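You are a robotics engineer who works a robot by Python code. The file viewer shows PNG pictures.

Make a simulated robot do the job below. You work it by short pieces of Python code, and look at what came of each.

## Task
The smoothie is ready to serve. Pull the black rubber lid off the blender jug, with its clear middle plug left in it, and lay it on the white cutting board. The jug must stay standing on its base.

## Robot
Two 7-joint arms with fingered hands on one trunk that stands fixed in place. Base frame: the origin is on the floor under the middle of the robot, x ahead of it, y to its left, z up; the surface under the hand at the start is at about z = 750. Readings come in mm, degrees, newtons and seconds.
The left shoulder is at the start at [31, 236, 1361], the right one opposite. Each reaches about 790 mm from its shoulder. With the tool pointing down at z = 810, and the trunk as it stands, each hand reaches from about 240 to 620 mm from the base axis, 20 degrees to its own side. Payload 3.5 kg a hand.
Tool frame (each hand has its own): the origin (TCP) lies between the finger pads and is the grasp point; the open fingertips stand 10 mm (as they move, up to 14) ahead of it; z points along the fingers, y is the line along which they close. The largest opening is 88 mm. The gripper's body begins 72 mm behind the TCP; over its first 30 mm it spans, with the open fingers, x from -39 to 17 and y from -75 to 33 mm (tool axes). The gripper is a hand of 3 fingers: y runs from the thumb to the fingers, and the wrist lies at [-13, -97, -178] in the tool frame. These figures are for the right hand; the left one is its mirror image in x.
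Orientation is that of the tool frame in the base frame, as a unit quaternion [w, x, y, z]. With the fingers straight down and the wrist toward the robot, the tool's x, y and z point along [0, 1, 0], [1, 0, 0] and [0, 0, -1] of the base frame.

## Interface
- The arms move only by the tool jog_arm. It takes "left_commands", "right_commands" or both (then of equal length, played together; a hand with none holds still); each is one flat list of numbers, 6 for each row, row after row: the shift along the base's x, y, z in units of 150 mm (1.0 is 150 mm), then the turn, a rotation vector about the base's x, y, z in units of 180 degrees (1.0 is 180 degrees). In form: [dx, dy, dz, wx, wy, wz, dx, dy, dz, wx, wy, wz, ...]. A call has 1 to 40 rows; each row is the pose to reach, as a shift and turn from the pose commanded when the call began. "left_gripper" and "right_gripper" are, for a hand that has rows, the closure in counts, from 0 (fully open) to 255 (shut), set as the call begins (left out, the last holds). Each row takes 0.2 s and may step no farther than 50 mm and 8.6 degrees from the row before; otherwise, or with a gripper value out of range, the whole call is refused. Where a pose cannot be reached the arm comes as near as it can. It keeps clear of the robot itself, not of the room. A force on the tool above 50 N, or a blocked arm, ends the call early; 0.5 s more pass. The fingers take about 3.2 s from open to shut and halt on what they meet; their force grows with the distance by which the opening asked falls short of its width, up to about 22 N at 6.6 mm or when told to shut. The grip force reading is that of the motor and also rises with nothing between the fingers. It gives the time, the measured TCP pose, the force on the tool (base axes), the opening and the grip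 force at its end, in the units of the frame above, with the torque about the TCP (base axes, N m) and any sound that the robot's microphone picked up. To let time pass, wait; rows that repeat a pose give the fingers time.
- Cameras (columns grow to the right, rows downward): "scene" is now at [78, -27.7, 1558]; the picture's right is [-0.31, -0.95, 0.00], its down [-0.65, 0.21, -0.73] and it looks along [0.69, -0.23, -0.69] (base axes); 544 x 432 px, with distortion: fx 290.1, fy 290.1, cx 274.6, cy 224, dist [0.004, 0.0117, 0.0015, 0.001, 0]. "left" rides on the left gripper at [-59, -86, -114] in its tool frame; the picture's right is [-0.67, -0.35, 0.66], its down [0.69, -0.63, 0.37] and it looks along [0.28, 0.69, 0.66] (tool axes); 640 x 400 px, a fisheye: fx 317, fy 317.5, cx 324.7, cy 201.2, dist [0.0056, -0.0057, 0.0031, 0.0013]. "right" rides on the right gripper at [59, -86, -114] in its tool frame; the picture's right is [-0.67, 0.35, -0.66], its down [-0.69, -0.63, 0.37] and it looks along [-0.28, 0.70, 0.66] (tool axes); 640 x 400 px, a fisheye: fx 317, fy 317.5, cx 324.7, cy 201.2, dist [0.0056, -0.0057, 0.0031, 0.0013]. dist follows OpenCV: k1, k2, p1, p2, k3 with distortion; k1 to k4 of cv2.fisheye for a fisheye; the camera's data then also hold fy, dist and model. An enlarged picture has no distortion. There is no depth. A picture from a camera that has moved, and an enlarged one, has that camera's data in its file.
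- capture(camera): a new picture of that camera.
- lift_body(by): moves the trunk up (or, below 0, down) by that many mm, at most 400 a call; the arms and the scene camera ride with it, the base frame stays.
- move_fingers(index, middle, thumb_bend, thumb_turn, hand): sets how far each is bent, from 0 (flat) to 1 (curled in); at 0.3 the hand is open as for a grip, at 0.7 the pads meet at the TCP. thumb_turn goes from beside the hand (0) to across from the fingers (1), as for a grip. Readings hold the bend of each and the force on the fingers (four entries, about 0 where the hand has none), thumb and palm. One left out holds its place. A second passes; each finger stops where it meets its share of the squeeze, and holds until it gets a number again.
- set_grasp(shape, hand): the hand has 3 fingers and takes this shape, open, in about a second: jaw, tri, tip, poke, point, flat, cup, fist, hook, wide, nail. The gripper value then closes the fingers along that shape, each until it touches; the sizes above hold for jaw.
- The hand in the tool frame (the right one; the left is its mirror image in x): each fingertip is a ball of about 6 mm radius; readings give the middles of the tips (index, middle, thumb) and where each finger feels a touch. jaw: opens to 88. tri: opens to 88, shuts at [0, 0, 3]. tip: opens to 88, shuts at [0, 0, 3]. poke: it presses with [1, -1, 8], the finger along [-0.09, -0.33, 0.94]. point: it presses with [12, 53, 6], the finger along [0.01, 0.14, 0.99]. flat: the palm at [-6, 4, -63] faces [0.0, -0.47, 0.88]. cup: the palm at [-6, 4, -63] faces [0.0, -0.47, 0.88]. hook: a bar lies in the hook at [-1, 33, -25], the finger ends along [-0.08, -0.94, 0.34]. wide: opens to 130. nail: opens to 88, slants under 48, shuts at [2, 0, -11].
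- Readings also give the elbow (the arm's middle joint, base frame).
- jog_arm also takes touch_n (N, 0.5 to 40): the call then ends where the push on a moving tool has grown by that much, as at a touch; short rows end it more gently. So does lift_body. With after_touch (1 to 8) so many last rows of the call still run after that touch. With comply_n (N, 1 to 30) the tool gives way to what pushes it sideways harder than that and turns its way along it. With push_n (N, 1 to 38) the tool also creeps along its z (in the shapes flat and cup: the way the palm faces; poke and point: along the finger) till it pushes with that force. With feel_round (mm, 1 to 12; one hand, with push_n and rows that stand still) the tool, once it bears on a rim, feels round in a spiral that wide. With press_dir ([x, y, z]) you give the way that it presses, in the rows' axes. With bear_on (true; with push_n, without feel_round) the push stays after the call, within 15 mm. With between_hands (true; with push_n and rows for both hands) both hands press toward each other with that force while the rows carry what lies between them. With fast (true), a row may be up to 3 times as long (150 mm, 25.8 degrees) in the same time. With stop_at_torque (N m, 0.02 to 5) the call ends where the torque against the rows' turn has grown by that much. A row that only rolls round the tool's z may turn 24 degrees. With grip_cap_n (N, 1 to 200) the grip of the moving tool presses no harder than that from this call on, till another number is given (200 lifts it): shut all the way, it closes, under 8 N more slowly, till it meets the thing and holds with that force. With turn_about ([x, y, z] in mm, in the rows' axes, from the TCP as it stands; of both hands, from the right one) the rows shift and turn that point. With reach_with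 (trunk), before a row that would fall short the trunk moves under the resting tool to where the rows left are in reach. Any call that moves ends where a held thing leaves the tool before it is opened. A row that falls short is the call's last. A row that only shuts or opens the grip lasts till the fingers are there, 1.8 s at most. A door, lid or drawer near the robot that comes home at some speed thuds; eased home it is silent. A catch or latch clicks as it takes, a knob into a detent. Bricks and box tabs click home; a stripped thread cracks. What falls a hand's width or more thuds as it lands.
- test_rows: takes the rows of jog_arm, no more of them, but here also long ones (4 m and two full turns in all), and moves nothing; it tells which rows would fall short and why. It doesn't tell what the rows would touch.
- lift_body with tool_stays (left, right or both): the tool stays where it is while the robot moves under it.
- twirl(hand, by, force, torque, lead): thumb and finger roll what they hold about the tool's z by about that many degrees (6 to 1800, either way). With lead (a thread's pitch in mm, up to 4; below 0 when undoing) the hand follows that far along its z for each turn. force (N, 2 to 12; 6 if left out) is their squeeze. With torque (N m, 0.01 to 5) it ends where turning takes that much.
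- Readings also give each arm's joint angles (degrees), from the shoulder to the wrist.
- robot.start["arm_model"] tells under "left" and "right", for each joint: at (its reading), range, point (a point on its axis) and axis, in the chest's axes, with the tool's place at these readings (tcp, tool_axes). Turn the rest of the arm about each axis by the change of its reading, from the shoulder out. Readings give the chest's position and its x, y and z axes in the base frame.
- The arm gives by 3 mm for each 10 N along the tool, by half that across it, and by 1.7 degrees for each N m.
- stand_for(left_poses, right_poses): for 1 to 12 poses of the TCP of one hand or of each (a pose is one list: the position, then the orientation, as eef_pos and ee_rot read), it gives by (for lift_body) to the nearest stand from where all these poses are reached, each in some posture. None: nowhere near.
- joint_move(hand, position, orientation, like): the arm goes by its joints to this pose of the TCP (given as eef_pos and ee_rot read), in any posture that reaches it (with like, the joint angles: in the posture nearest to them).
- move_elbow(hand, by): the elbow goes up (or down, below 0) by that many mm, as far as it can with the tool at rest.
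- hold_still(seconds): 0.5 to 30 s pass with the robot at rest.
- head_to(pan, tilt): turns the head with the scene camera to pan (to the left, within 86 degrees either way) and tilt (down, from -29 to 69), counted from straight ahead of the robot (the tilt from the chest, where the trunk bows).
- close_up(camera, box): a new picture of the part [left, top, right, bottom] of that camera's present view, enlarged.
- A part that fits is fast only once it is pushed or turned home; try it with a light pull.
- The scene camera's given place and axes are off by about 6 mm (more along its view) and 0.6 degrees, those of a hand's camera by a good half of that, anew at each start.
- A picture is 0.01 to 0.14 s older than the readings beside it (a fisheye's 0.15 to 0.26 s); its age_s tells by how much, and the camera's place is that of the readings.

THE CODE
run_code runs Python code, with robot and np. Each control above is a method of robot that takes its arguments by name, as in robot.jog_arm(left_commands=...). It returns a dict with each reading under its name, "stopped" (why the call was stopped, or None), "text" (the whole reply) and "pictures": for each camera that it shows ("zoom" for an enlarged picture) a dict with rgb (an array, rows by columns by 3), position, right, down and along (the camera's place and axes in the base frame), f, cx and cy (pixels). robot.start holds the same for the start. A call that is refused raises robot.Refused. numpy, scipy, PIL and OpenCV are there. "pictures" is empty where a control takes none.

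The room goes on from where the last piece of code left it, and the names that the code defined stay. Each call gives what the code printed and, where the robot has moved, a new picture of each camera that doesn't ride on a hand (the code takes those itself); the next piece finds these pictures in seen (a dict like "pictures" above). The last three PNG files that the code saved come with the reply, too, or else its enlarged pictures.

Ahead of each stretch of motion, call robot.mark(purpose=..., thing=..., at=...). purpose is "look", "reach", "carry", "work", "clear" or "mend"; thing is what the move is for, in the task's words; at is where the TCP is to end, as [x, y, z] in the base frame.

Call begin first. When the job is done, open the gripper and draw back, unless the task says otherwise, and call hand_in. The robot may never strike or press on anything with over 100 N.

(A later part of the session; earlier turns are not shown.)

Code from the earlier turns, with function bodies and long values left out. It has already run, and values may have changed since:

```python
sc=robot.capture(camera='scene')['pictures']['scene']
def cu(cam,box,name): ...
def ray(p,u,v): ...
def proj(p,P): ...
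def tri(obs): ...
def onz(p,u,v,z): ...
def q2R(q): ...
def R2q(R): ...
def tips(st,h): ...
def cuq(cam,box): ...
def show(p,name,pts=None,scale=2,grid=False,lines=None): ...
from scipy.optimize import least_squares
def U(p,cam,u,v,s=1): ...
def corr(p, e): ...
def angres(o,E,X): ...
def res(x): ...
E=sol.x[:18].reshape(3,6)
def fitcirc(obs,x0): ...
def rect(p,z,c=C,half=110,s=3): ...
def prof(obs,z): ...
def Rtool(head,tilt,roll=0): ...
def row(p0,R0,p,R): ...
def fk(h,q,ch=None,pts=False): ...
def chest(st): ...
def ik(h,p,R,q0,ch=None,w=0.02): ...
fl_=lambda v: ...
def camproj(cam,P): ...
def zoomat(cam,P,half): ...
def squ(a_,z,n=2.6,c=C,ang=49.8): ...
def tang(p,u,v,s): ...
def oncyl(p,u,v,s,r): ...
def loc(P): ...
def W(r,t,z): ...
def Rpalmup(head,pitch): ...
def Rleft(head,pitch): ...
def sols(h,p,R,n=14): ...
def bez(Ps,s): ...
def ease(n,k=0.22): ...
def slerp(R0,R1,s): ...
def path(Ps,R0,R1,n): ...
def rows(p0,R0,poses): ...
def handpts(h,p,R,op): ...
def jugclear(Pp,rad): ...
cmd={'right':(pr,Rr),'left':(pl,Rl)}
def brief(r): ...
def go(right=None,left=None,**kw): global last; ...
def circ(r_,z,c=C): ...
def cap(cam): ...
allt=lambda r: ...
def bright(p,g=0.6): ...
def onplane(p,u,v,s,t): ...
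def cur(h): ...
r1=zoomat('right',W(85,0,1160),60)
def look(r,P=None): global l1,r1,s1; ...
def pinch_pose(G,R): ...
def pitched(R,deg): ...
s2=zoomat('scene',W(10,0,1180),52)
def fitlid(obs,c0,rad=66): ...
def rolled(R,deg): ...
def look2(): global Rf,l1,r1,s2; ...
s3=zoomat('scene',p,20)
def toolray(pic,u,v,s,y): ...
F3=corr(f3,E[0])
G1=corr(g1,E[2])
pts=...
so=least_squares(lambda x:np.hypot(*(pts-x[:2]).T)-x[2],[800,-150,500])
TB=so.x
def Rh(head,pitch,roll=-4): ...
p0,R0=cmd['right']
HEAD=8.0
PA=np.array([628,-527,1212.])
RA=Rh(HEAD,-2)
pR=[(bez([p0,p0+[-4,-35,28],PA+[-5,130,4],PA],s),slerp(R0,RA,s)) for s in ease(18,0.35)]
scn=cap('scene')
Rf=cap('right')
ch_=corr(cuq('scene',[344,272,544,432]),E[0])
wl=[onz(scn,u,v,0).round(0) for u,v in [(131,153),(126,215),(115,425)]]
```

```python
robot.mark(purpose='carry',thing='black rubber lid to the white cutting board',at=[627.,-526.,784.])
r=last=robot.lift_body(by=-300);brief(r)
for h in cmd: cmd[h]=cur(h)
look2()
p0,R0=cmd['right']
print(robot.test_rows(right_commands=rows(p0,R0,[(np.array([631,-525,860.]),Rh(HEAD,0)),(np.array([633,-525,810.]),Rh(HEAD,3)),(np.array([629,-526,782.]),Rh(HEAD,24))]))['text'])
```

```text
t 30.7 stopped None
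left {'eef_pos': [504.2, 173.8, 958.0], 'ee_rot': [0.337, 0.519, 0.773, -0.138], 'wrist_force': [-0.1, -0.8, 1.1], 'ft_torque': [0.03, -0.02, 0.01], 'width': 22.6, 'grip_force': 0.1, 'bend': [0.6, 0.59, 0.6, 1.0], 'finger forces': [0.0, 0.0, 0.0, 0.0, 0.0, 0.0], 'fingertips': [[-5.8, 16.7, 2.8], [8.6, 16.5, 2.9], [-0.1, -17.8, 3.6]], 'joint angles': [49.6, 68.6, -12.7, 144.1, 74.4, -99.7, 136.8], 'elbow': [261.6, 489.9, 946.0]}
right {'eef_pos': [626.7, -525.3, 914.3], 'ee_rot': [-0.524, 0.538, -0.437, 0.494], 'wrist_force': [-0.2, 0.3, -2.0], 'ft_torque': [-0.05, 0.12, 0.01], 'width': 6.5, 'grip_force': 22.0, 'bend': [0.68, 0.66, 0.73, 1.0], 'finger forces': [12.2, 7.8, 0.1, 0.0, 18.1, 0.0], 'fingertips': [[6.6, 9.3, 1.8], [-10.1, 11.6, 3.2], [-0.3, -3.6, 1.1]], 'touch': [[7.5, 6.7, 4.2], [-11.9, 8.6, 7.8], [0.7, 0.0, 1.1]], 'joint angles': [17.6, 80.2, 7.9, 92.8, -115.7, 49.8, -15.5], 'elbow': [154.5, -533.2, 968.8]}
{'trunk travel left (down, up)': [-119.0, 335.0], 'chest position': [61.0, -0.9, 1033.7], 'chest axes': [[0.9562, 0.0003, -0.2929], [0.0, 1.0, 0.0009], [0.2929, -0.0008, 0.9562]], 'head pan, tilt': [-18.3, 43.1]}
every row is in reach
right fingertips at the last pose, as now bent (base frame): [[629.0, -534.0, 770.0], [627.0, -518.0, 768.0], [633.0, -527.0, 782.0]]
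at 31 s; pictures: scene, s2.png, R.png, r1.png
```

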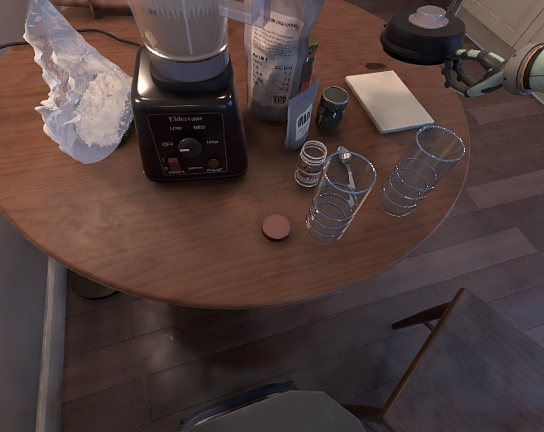

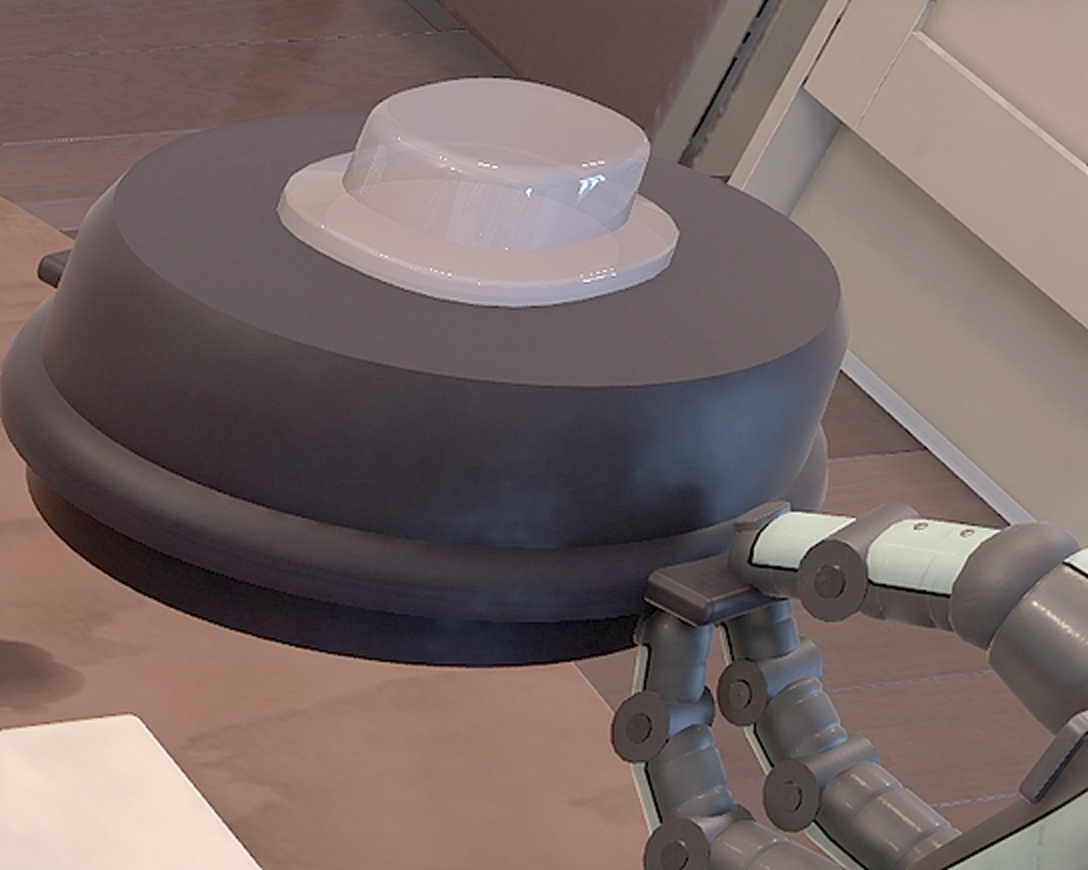

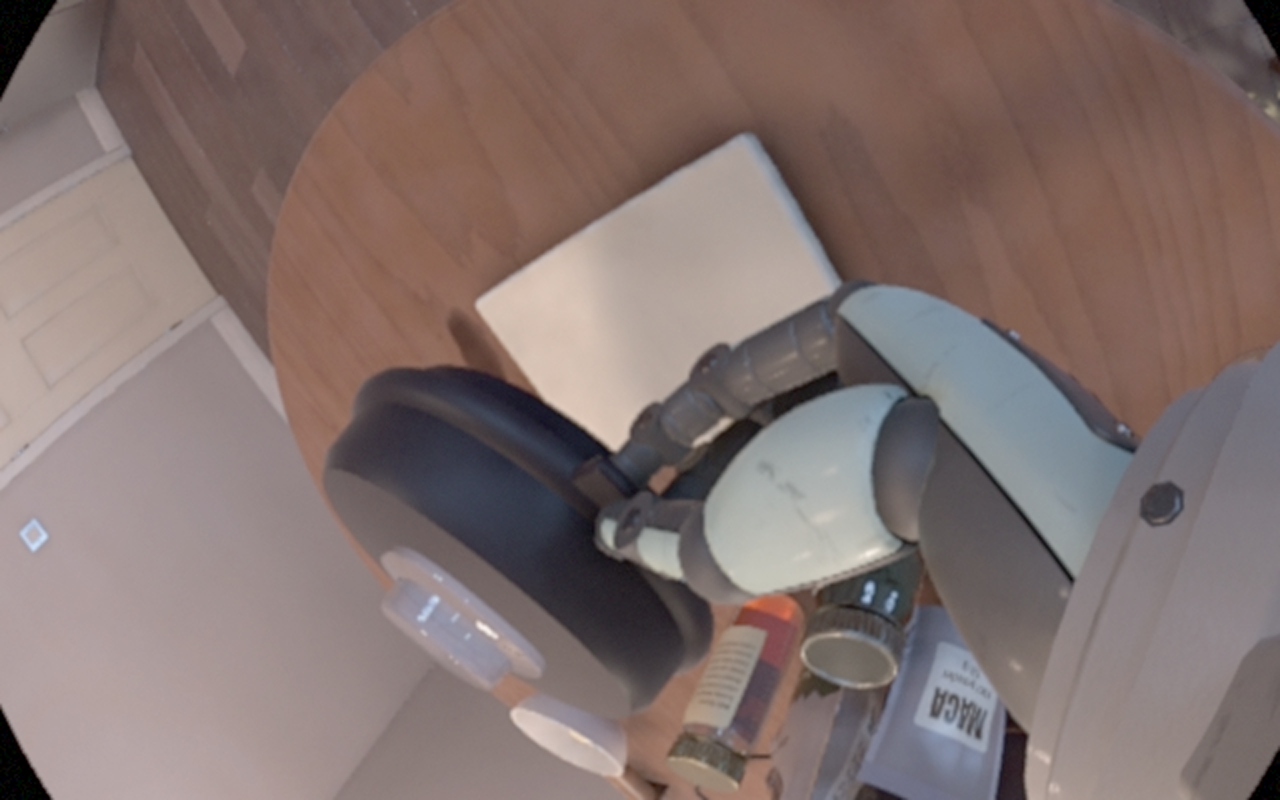

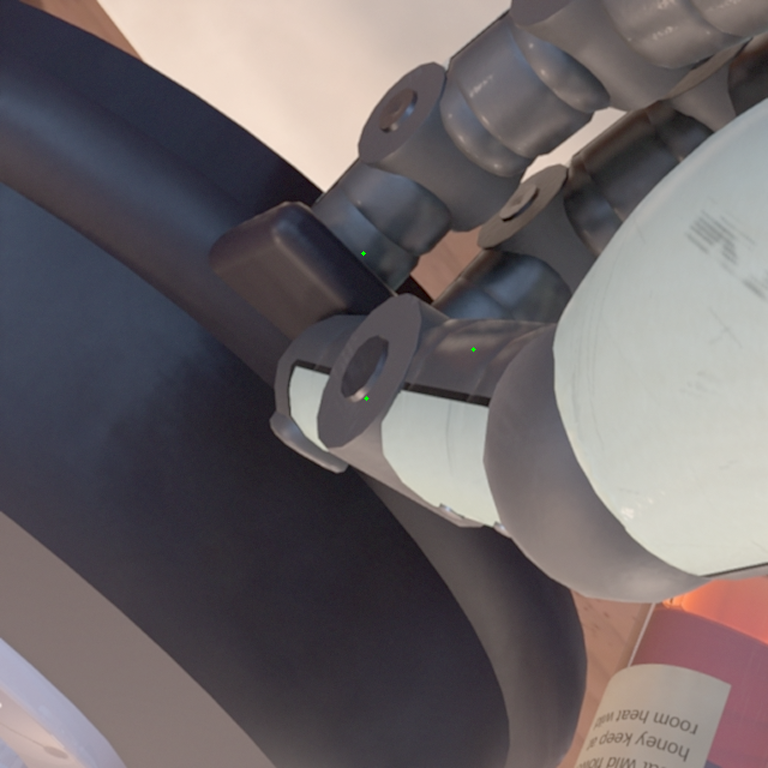

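```python
lc,ln=fitlid([(s2,2,[(114,205),(150,272),(270,335),(420,372),(600,386),(740,372),(820,335),(840,290),(800,228),(730,184),(320,113),(190,133)]),
 (Rf,2,[(326,480),(345,468),(400,485),(470,527),(540,587),(605,658),(631,703),(612,719),(355,565)])],[716,-510,930])
p,R=cur('right')
bc,bn=fitlid([(s2,2,[(26,475),(55,535),(150,596),(300,647),(480,667),(620,655)]),(r1,1.2,[(20,3),(130,55),(240,125),(320,188)])],lc-47*ln,rad=66) if False else (None,None)
def ring_depth(pic,s,pts,rad):
    def rr(x):
        c_=lc-x[0]*ln;out=[]
        for u,v in pts:
            o,d=ray(pic,(u+.5)/s-.5,(v+.5)/s-.5);P=o+d*((c_-o)@ln)/(d@ln);out.append(np.linalg.norm(P-c_)-x[1])
        return out
    so=least_squares(rr,[47,rad]);return so.x.round(1),np.abs(so.fun).max().round(1)
print('bottom ring depth,radius',ring_depth(s2,2,[(26,475),(55,535),(150,596),(300,647),(480,667),(620,655)],66))
def toolx(pic,u,v,s,x):
    o,d=ray(pic,(u+.5)/s-.5,(v+.5)/s-.5);o=(o-p)@R;d=d@R;return (o+d*(x-o[0])/d[0]).round(1)
print('midDIP',toolx(s2,636,732,2,-17),'midPIP',toolx(s2,668,858,2,-17),'idxDIP',toolx(s2,739,692,2,-0.5),'idxPIP',toolx(s2,789,795,2,0),'mid tip',toolx(s2,680,640,2,-10),'tab corner',toolx(s2,712,602,2,-16))
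print('idx DIP from hand cam',toolx(r1,398,110,1.2,13.5))
b1=zoomat('right',[640,-560,760],60);show(b1,'b1.png',scale=1.5,lines=[np.array([[821,-443,759.5],[821,-582,759.5],[621,-582,759.5],[621,-443,759.5],[821,-443,759.5]])])
b2=zoomat('scene',[700,-512,760],55);show(b2,'b2.png',scale=2,lines=[np.array([[821,-443,759.5],[821,-582,759.5],[621,-582,759.5],[621,-443,759.5],[821,-443,759.5]])])
```

```text
centre [ 715.5 -509.3  929.4] [318.2 320.  929.4] n [0.094 0.031 0.995] tilt in/tg [4.9 3. ] res 4.8
in tool: centre [ -3.3 -11.9  90.7] droop,roll [7.8 3.1]
bottom ring depth,radius (array([45.3, 70.2]), np.float64(1.9))
midDIP [-17.   22.6  -4.4] midPIP [-17.   35.1 -24.5] idxDIP [-0.5 16.2 -8.6] idxPIP [  0.   23.7 -28.7] mid tip [-10.   10.3   2. ] tab corner [-16.   -2.   -3.3]
idx DIP from hand cam [13.5 20.3 -4.4]
at 31 s; pictures: b1.png, b2.png
```

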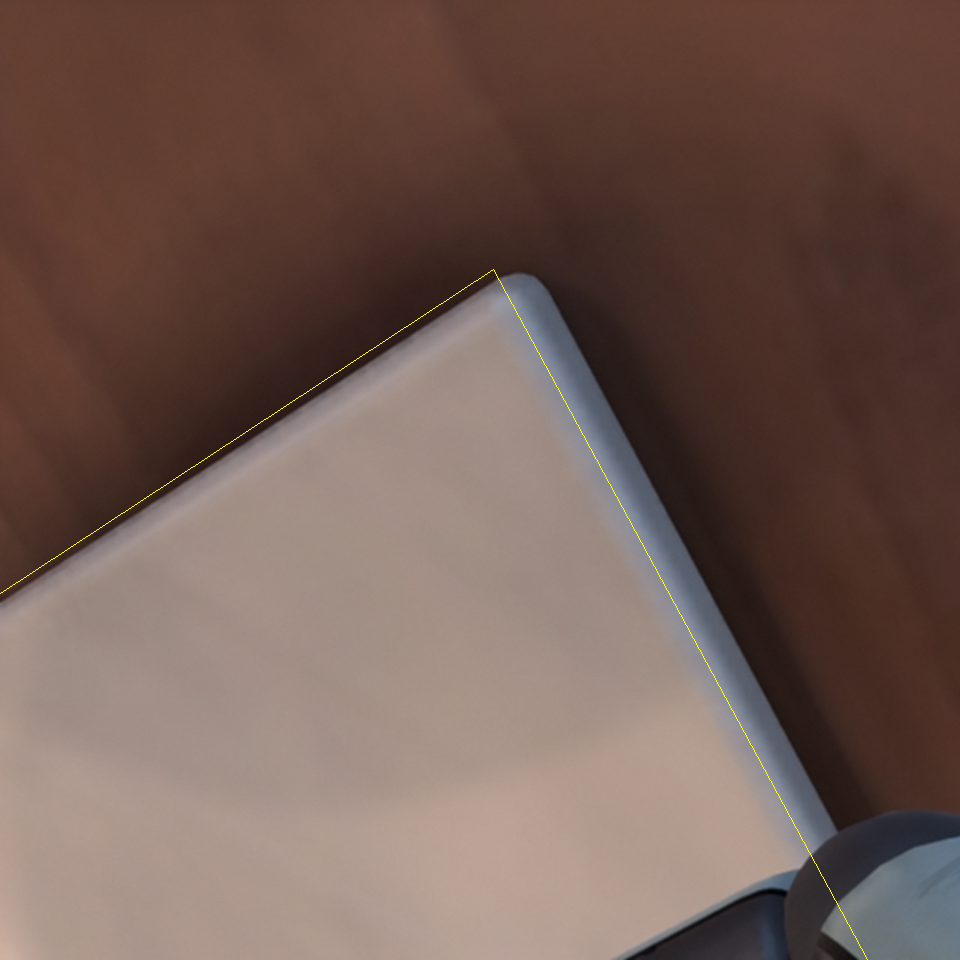

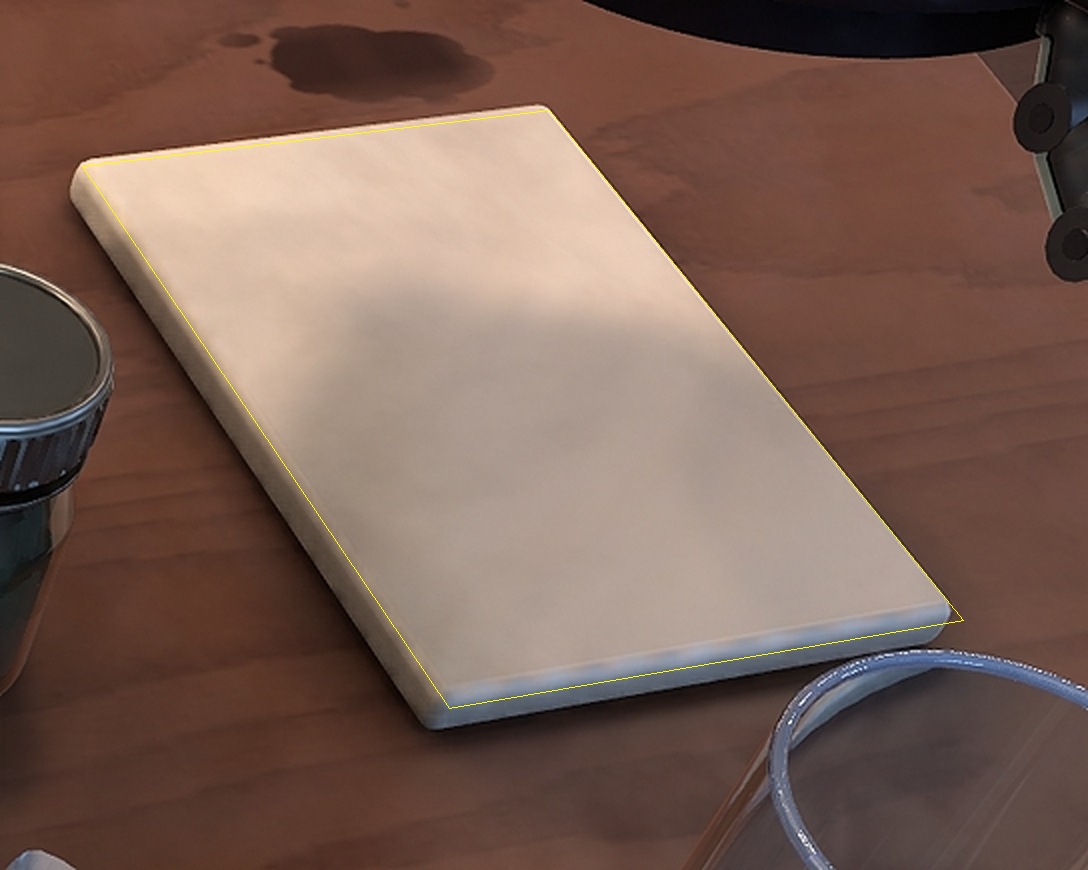

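```python
GP=np.array([0,3.5,2.0])
p0,R0=cmd['right'];G0=p0+R0@GP;G1_=np.array([630,-525.5,803.]);R1_=Rh(HEAD,3,-3)
robot.mark(purpose='carry',thing='black rubber lid onto the white cutting board',at=[624.,-526.,784.])
r=go(right=[pinch_pose(G0+(G1_-G0)*s,slerp(R0,R1_,s)) for s in ease(11,0.45)])
def look3():
    global s2,Rf,s3
    p,R=cur('right');print('pinch',(p+R@GP).round(1))
    s2=zoomat('scene',[680,-512,785],62);show(bright(s2,.7),'s2.png',scale=2)
    Rf=cap('right');show(bright(Rf,.7),'R.png',scale=2)
    s3=zoomat('right',p+R@[0,15,0],90);show(bright(s3,.7),'s3.png',scale=1.5)
look3()
```

```text
t 33.2 stopped None
left {'eef_pos': [504.8, 174.7, 957.0], 'ee_rot': [0.335, 0.519, 0.774, -0.138], 'wrist_force': [0.3, -0.7, 0.8], 'ft_torque': [-0.03, 0.0, -0.01], 'width': 22.6, 'grip_force': 0.1, 'bend': [0.6, 0.59, 0.6, 1.0], 'finger forces': [0.0, 0.0, 0.0, 0.1, 0.1, 0.1], 'fingertips': [[-5.8, 16.7, 2.8], [8.6, 16.5, 2.9], [-0.1, -17.8, 3.6]], 'joint angles': [49.5, 68.5, -12.7, 144.0, 74.2, -99.6, 136.8], 'elbow': [263.1, 489.3, 946.9]}
right {'eef_pos': [627.7, -526.9, 804.3], 'ee_rot': [-0.511, 0.559, -0.461, 0.462], 'wrist_force': [-0.2, 0.3, -2.1], 'ft_torque': [-0.05, 0.11, -0.03], 'width': 6.3, 'grip_force': 22.1, 'bend': [0.68, 0.65, 0.73, 1.0], 'finger forces': [12.9, 7.4, 0.0, 0.1, 18.2, 0.1], 'fingertips': [[4.0, 10.0, 1.7], [-8.3, 12.4, 3.1], [0.2, -2.2, 1.0]], 'touch': [[3.4, 7.2, 3.3], [-6.4, 9.5, 7.3], [0.0, 2.5, 1.3]], 'joint angles': [20.4, 72.2, -2.2, 86.0, -116.3, 45.4, -20.6], 'elbow': [165.6, -520.2, 926.7]}
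{"right joints allow a turn about the tool's z of": [360.0, -30.0], 'trunk travel left (down, up)': [-119.0, 335.0], 'chest position': [61.1, 0.0, 1032.2], 'chest axes': [[0.9558, 0.0003, -0.294], [0.0, 1.0, 0.0009], [0.294, -0.0008, 0.9558]], 'head pan, tilt': [-18.3, 43.1]}
right err [-0.5 -1.3 -2.3] [ 0.4 -0.1  0.4]
left err [ 0.6  0.9 -1. ] [0.1 0.2 0. ]
pinch [ 629.5 -526.8  800.7]
at 33 s; pictures: scene, s2.png, R.png, s3.png
```

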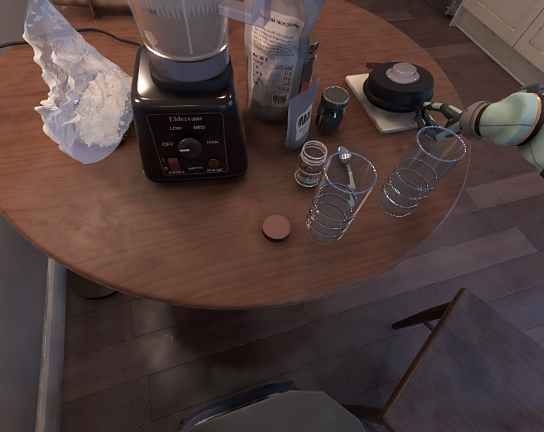

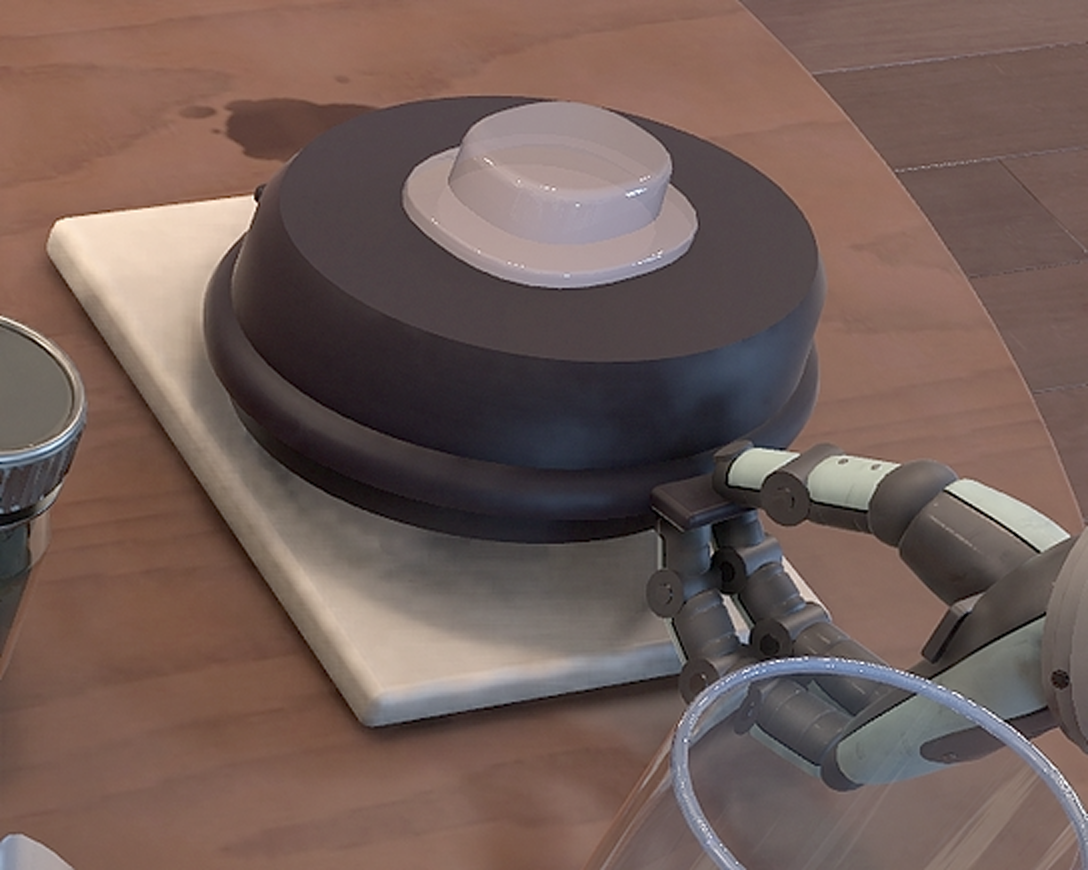

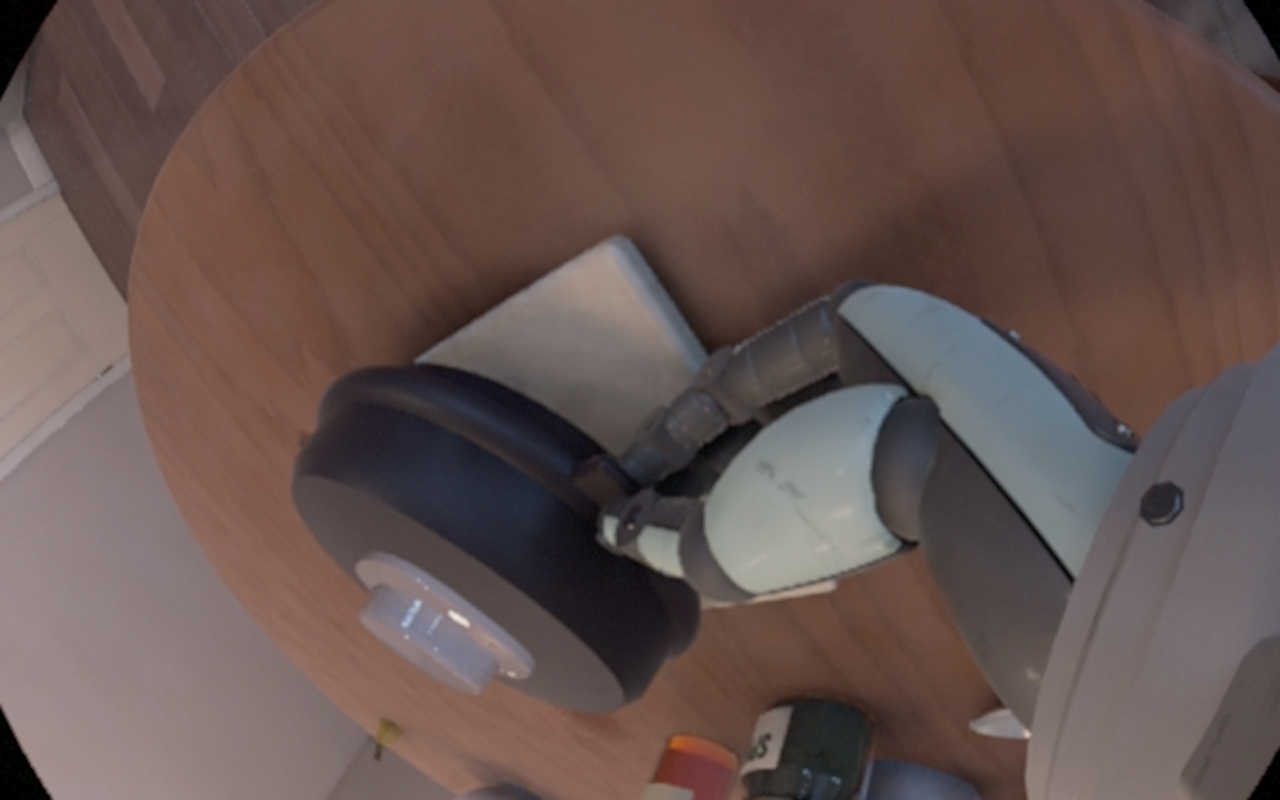

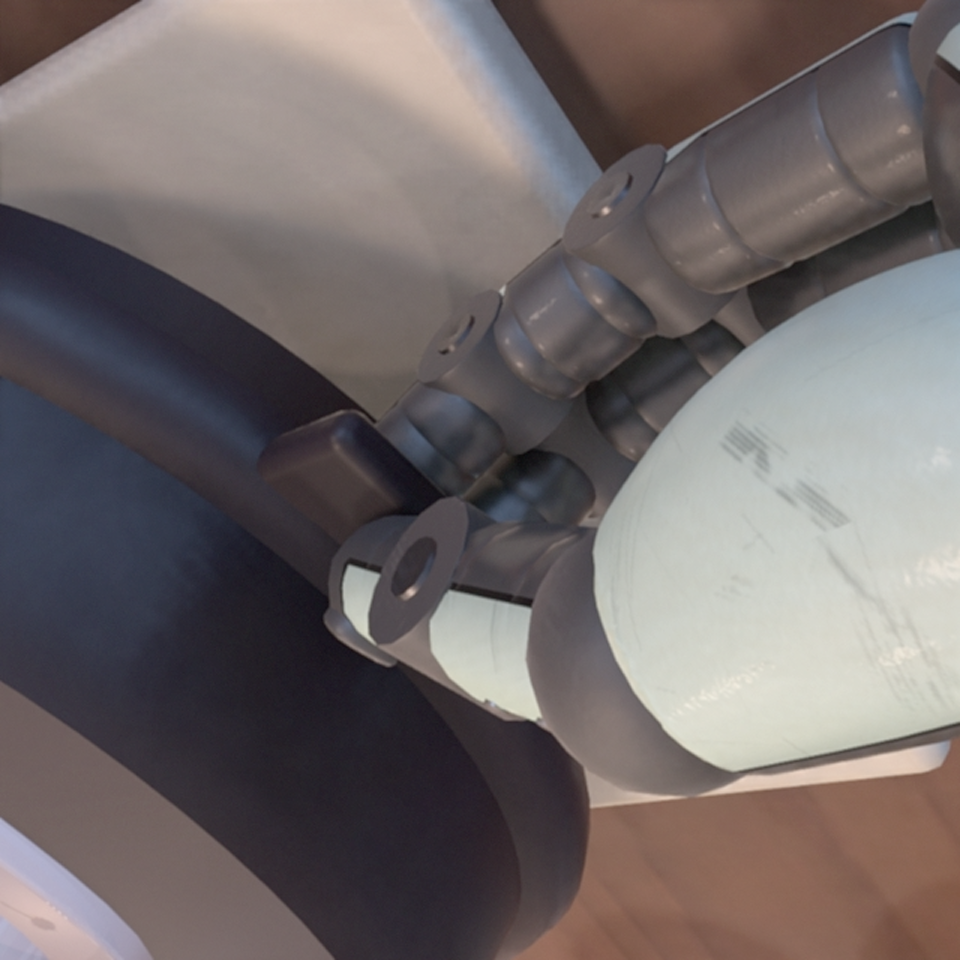

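```python
lc,ln=fitlid([(s2,2,[(281,200),(310,265),(400,325),(510,355),(630,362),(740,343),(800,305),(818,260),(780,190),(660,124),(450,97),(340,124)]),
 (Rf,2,[(294,492),(320,476),(380,491),(455,532),(530,590),(595,655),(624,695),(595,712),(520,699),(330,572)])],[716,-510,815])
bc=lc-46*ln;dn=np.array([ln[0],ln[1],0]);dn-=ln*(dn@ln);dn/=np.linalg.norm(dn)
print('bottom centre',bc.round(1),'lowest',(bc+69*dn).round(1),'tilt',np.degrees(np.arccos(ln[2])))
print('NL',tri([(s2,370/2,703/2),(Rf,832/2,585/2)]),'NR',tri([(Rf,610/2,243/2),(b1,505/1.5,295/1.5),(b2,945/2,607/2)]))
print([onz(s2,u/2,v/2,761).round(0) for u,v in [(55,222),(368,703)]],onz(Rf,611/2,238/2,760).round(0),onz(Rf,420/2,358/2,760).round(0))
```

```text
centre [ 718.5 -515.2  818. ] [320.8 326.1 818. ] n [0.101 0.057 0.993] tilt in/tg [6.3 2.3] res 2.1
in tool: centre [  2.5 -18.2  90.7] droop,roll [3.3 0.2]
bottom centre [ 713.8 -517.8  772.3] lowest [ 773.5 -484.1  764.3] tilt 6.67901944761408
NL (array([ 623.18 , -441.069,  757.72 ]), array([1.25, 1.25])) NR (array([ 622.26 , -579.422,  758.906]), array([2.465, 0.931, 3.029]))
[array([ 820., -441.,  761.]), array([ 622., -438.,  761.])] [ 618. -582.  760.] [ 712. -582.  760.]
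at 33 s; pictures: none, as the robot has not moved
```

```python
p0,R0=cmd['right'];G0=p0+R0@GP;dG=np.array([-5,7,-18.5]);R1_=Rh(HEAD,21,-1.5)
robot.mark(purpose='carry',thing='black rubber lid onto the white cutting board',at=fl_(pinch_pose(G0+dG,R1_)[0]))
r=go(right=[pinch_pose(G0+dG*np.array([min(1,1.4*s),min(1,1.6*s),s]),slerp(R0,R1_,s**1.4)) for s in ease(9,0.3)],touch_n=5)
look3()
```

```text
t 35.4 stopped None
left {'eef_pos': [504.5, 174.8, 956.9], 'ee_rot': [0.335, 0.519, 0.774, -0.138], 'wrist_force': [-0.3, -0.4, -0.2], 'ft_torque': [0.06, 0.01, 0.03], 'width': 22.6, 'grip_force': 0.1, 'bend': [0.6, 0.59, 0.6, 1.0], 'finger forces': [0.0, 0.0, 0.0, 0.0, 0.0, 0.1], 'fingertips': [[-5.8, 16.7, 2.8], [8.6, 16.5, 2.9], [-0.1, -17.8, 3.6]], 'joint angles': [49.5, 68.5, -12.8, 144.0, 74.2, -99.6, 136.8], 'elbow': [263.1, 489.3, 946.9]}
right {'eef_pos': [625.0, -519.5, 786.5], 'ee_rot': [-0.423, 0.628, -0.535, 0.375], 'wrist_force': [0.2, 0.5, -0.5], 'ft_torque': [-0.03, -0.03, -0.03], 'width': 6.4, 'grip_force': 21.8, 'bend': [0.66, 0.65, 0.74, 1.0], 'finger forces': [12.5, 8.9, 0.0, 0.0, 21.3, 0.0], 'fingertips': [[4.0, 11.2, 2.1], [-7.7, 10.5, 3.2], [0.1, -0.2, 0.0]], 'touch': [[4.5, 8.5, 1.9], [-8.1, 8.1, 2.2], [0.1, 3.7, 1.3]], 'joint angles': [34.2, 77.8, -16.5, 81.4, -118.4, 65.5, -22.0], 'elbow': [203.2, -518.0, 958.3]}
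{"right joints allow a turn about the tool's z of": [360.0, -50.0], 'trunk travel left (down, up)': [-119.0, 335.0], 'chest position': [60.9, 0.1, 1032.2], 'chest axes': [[0.9559, 0.0002, -0.2937], [0.0, 1.0, 0.0008], [0.2937, -0.0007, 0.9559]], 'head pan, tilt': [-18.3, 43.1]}
right err [ 0.6 -1.  -2. ] [ 0.3  0.2 -0.1]
left err [ 0.3  1.  -1.1] [0.1 0.2 0. ]
pinch [ 625.6 -519.5  782.5]
at 35 s; pictures: scene, s2.png, R.png, s3.png
```

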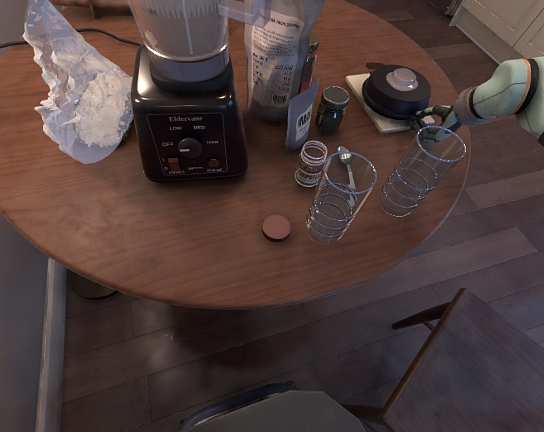

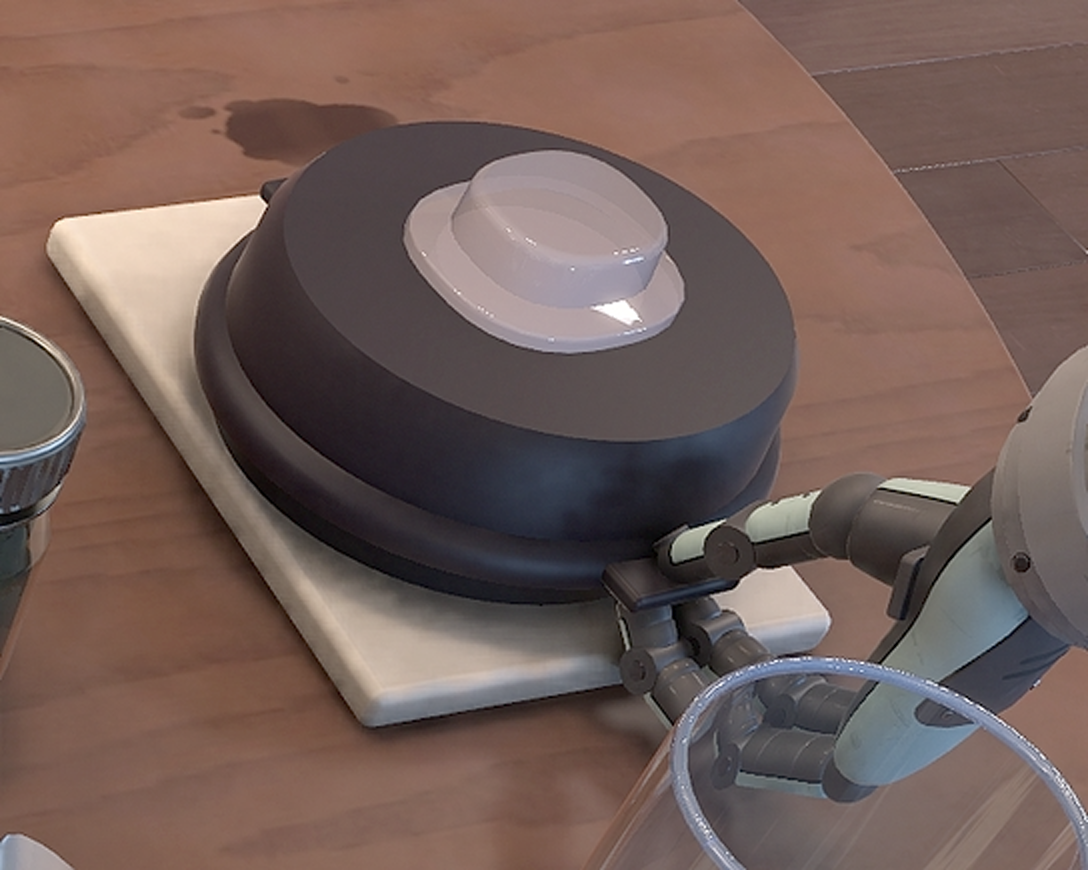

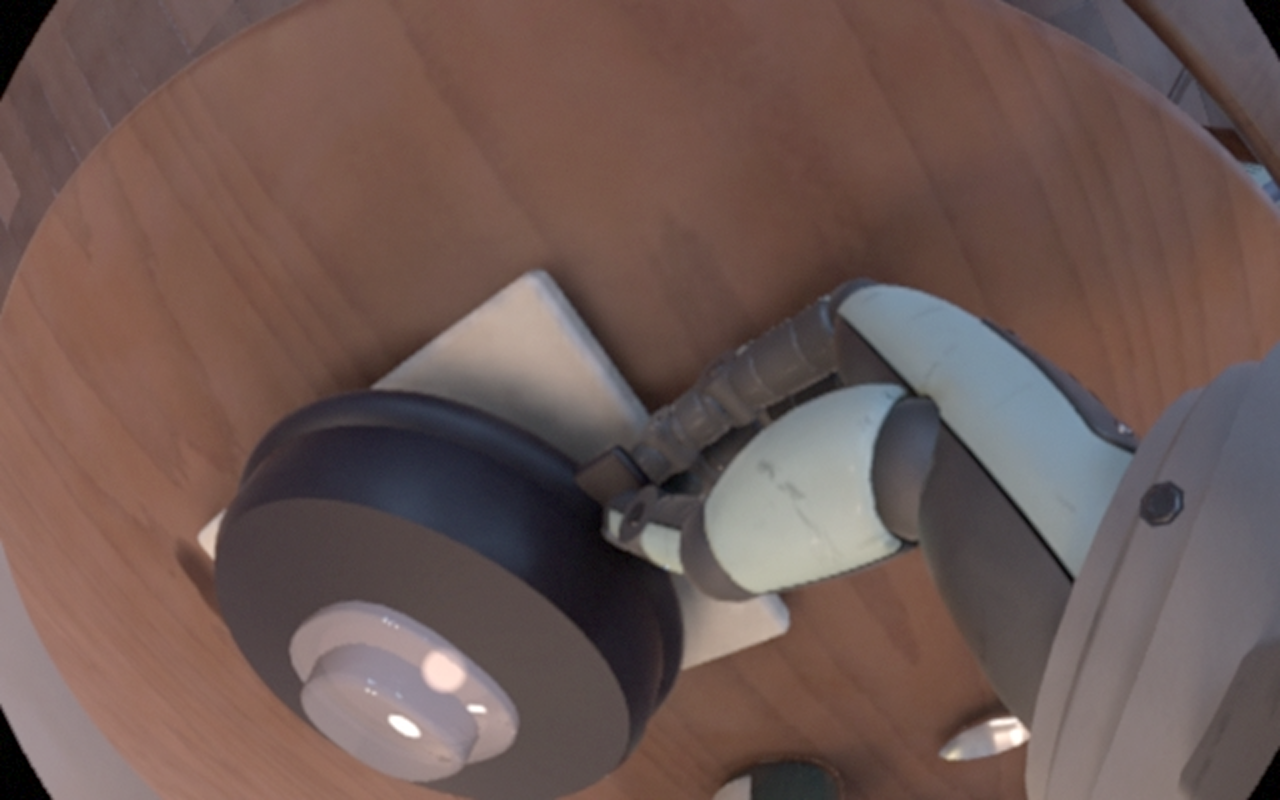

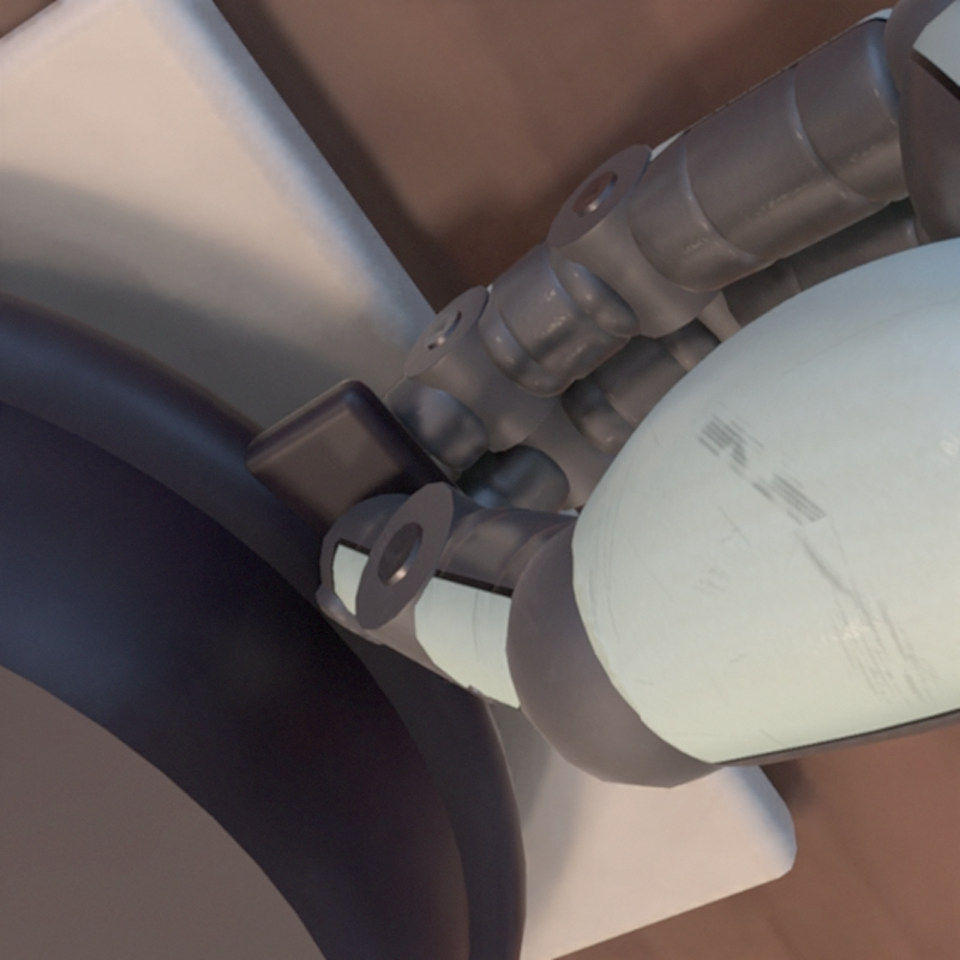

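```python
lc,ln=fitlid([(s2,2,[(284,235),(315,305),(400,378),(510,425),(630,441),(730,423),(780,385),(795,335),(760,255),(660,177),(440,122),(330,150)]),
 (Rf,2,[(216,575),(245,515),(320,498),(420,520),(520,578),(595,650),(629,720),(600,780),(300,712),(232,632)])],[716,-510,815])
bc=lc-46*ln;print('bottom centre',bc.round(1),'tilt',np.degrees(np.arccos(ln[2])))
p,R=cur('right');dip=toolx(s2,637,669,2,-15);print('mid DIP',dip,(p+R@dip).round(1))
```

```text
centre [ 710.5 -513.9  809. ] [325.  319.1 809. ] n [ 0.013 -0.005  1.   ] tilt in/tg [0.3 0.8] res 1.7
in tool: centre [  7.4 -51.7  71.6] droop,roll [-20.4   1.4]
bottom centre [ 709.9 -513.7  763. ] tilt 0.8163963638455026
mid DIP [-15.   20.5  -4.7] [ 611.2 -506.7  768.8]
at 35 s; pictures: none, as the robot has not moved
```

```python
p0,R0=cmd['right'];back=-np.array([np.cos(np.radians(HEAD)),np.sin(np.radians(HEAD)),0])
pa=p0+[0,0,-1.0];pe=pa+60*back+[0,-8,85]
robot.mark(purpose='clear',thing='black rubber lid',at=fl_(pe))
r=go(right=[(pa,R0)]*3,right_gripper=203,touch_n=6)
if not r['stopped'] and max(r['right_finger forces'])<3:
    r=go(right=[(bez([pa,pa+35*back,pa+55*back+[0,-3,5],pe],s),R0) for s in ease(11,0.45)])
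look3()
```

```text
t 36.5 stopped None
left {'eef_pos': [504.5, 175.0, 956.9], 'ee_rot': [0.335, 0.519, 0.774, -0.138], 'wrist_force': [0.0, 0.6, -0.2], 'mean force': [-0.26, 0.12, 0.19], 'ft_torque': [0.03, -0.01, 0.01], 'width': 22.6, 'grip_force': 0.1, 'bend': [0.6, 0.59, 0.6, 1.0], 'finger forces': [0.0, 0.1, 0.0, 0.1, 0.0, 0.0], 'fingertips': [[-5.8, 16.7, 2.8], [8.6, 16.5, 2.9], [-0.1, -17.8, 3.6]], 'joint angles': [49.5, 68.5, -12.8, 144.0, 74.2, -99.6, 136.8], 'elbow': [263.1, 489.3, 946.9]}
right {'eef_pos': [626.2, -520.5, 786.1], 'ee_rot': [-0.424, 0.628, -0.535, 0.375], 'wrist_force': [-0.2, -0.8, 0.7], 'mean force': [-0.11, 0.38, 0.37], 'ft_torque': [-0.01, 0.04, 0.03], 'width': 17.5, 'grip_force': 0.0, 'bend': [0.61, 0.61, 0.65, 1.0], 'finger forces': [0.0, 0.9, 0.0, 0.0, 0.1, 0.0], 'fingertips': [[4.2, 16.5, 2.6], [-7.1, 16.6, 3.5], [-0.7, -6.1, 1.1]], 'touch': [None, [-6.6, 22.8, 5.4], None], 'joint angles': [34.0, 77.8, -16.5, 81.5, -118.2, 65.5, -22.1], 'elbow': [204.0, -518.6, 960.5]}
{"right joints allow a turn about the tool's z of": [360.0, -50.0], 'trunk travel left (down, up)': [-119.0, 335.0], 'chest position': [60.8, 0.3, 1032.2], 'chest axes': [[0.9559, 0.0002, -0.2937], [0.0, 1.0, 0.0006], [0.2937, -0.0005, 0.9559]], 'head pan, tilt': [-18.3, 43.1]}
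right err [ 1.8 -2.  -1.4] [ 0.4  0.1 -0.1]
left err [ 0.3  1.2 -1.1] [0.1 0.2 0. ]
t 39.2 stopped None
left {'eef_pos': [504.6, 174.8, 956.8], 'ee_rot': [0.335, 0.519, 0.774, -0.139], 'wrist_force': [0.1, 0.5, 0.5], 'ft_torque': [0.01, -0.02, -0.01], 'width': 22.6, 'grip_force': 0.0, 'bend': [0.6, 0.59, 0.6, 1.0], 'finger forces': [0.0, 0.0, 0.0, 0.0, 0.0, 0.1], 'fingertips': [[-5.8, 16.7, 2.8], [8.6, 16.5, 2.9], [-0.1, -17.8, 3.6]], 'joint angles': [49.6, 68.4, -12.8, 144.0, 74.2, -99.6, 136.8], 'elbow': [263.1, 489.3, 946.9]}
right {'eef_pos': [567.9, -534.9, 869.8], 'ee_rot': [-0.424, 0.628, -0.535, 0.375], 'wrist_force': [0.4, 0.7, 0.1], 'ft_torque': [0.01, 0.03, 0.02], 'width': 16.4, 'grip_force': 0.0, 'bend': [0.62, 0.62, 0.62, 1.0], 'finger forces': [0.1, 0.0, 0.0, 0.1, 0.0, 0.0], 'fingertips': [[5.3, 13.5, 4.1], [-8.9, 13.9, 3.2], [0.2, -14.4, 2.1]], 'joint angles': [9.4, 93.2, 6.5, 92.7, -105.0, 66.3, -21.4], 'elbow': [146.1, -538.7, 1035.3]}
{"right joints allow a turn about the tool's z of": [360.0, -60.0], 'trunk travel left (down, up)': [-119.0, 335.0], 'chest position': [60.7, 0.2, 1032.0], 'chest axes': [[0.9559, 0.0002, -0.2938], [0.0, 1.0, 0.0007], [0.2938, -0.0007, 0.9559]], 'head pan, tilt': [-18.3, 43.1]}
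right err [ 2.9 -0.1 -2.7] [ 0.4  0.1 -0.1]
left err [ 0.4  1.  -1.2] [ 0.   0.3 -0. ]
pinch [ 568.5 -534.9  865.8]
at 39 s; pictures: scene, s2.png, R.png, s3.png
```

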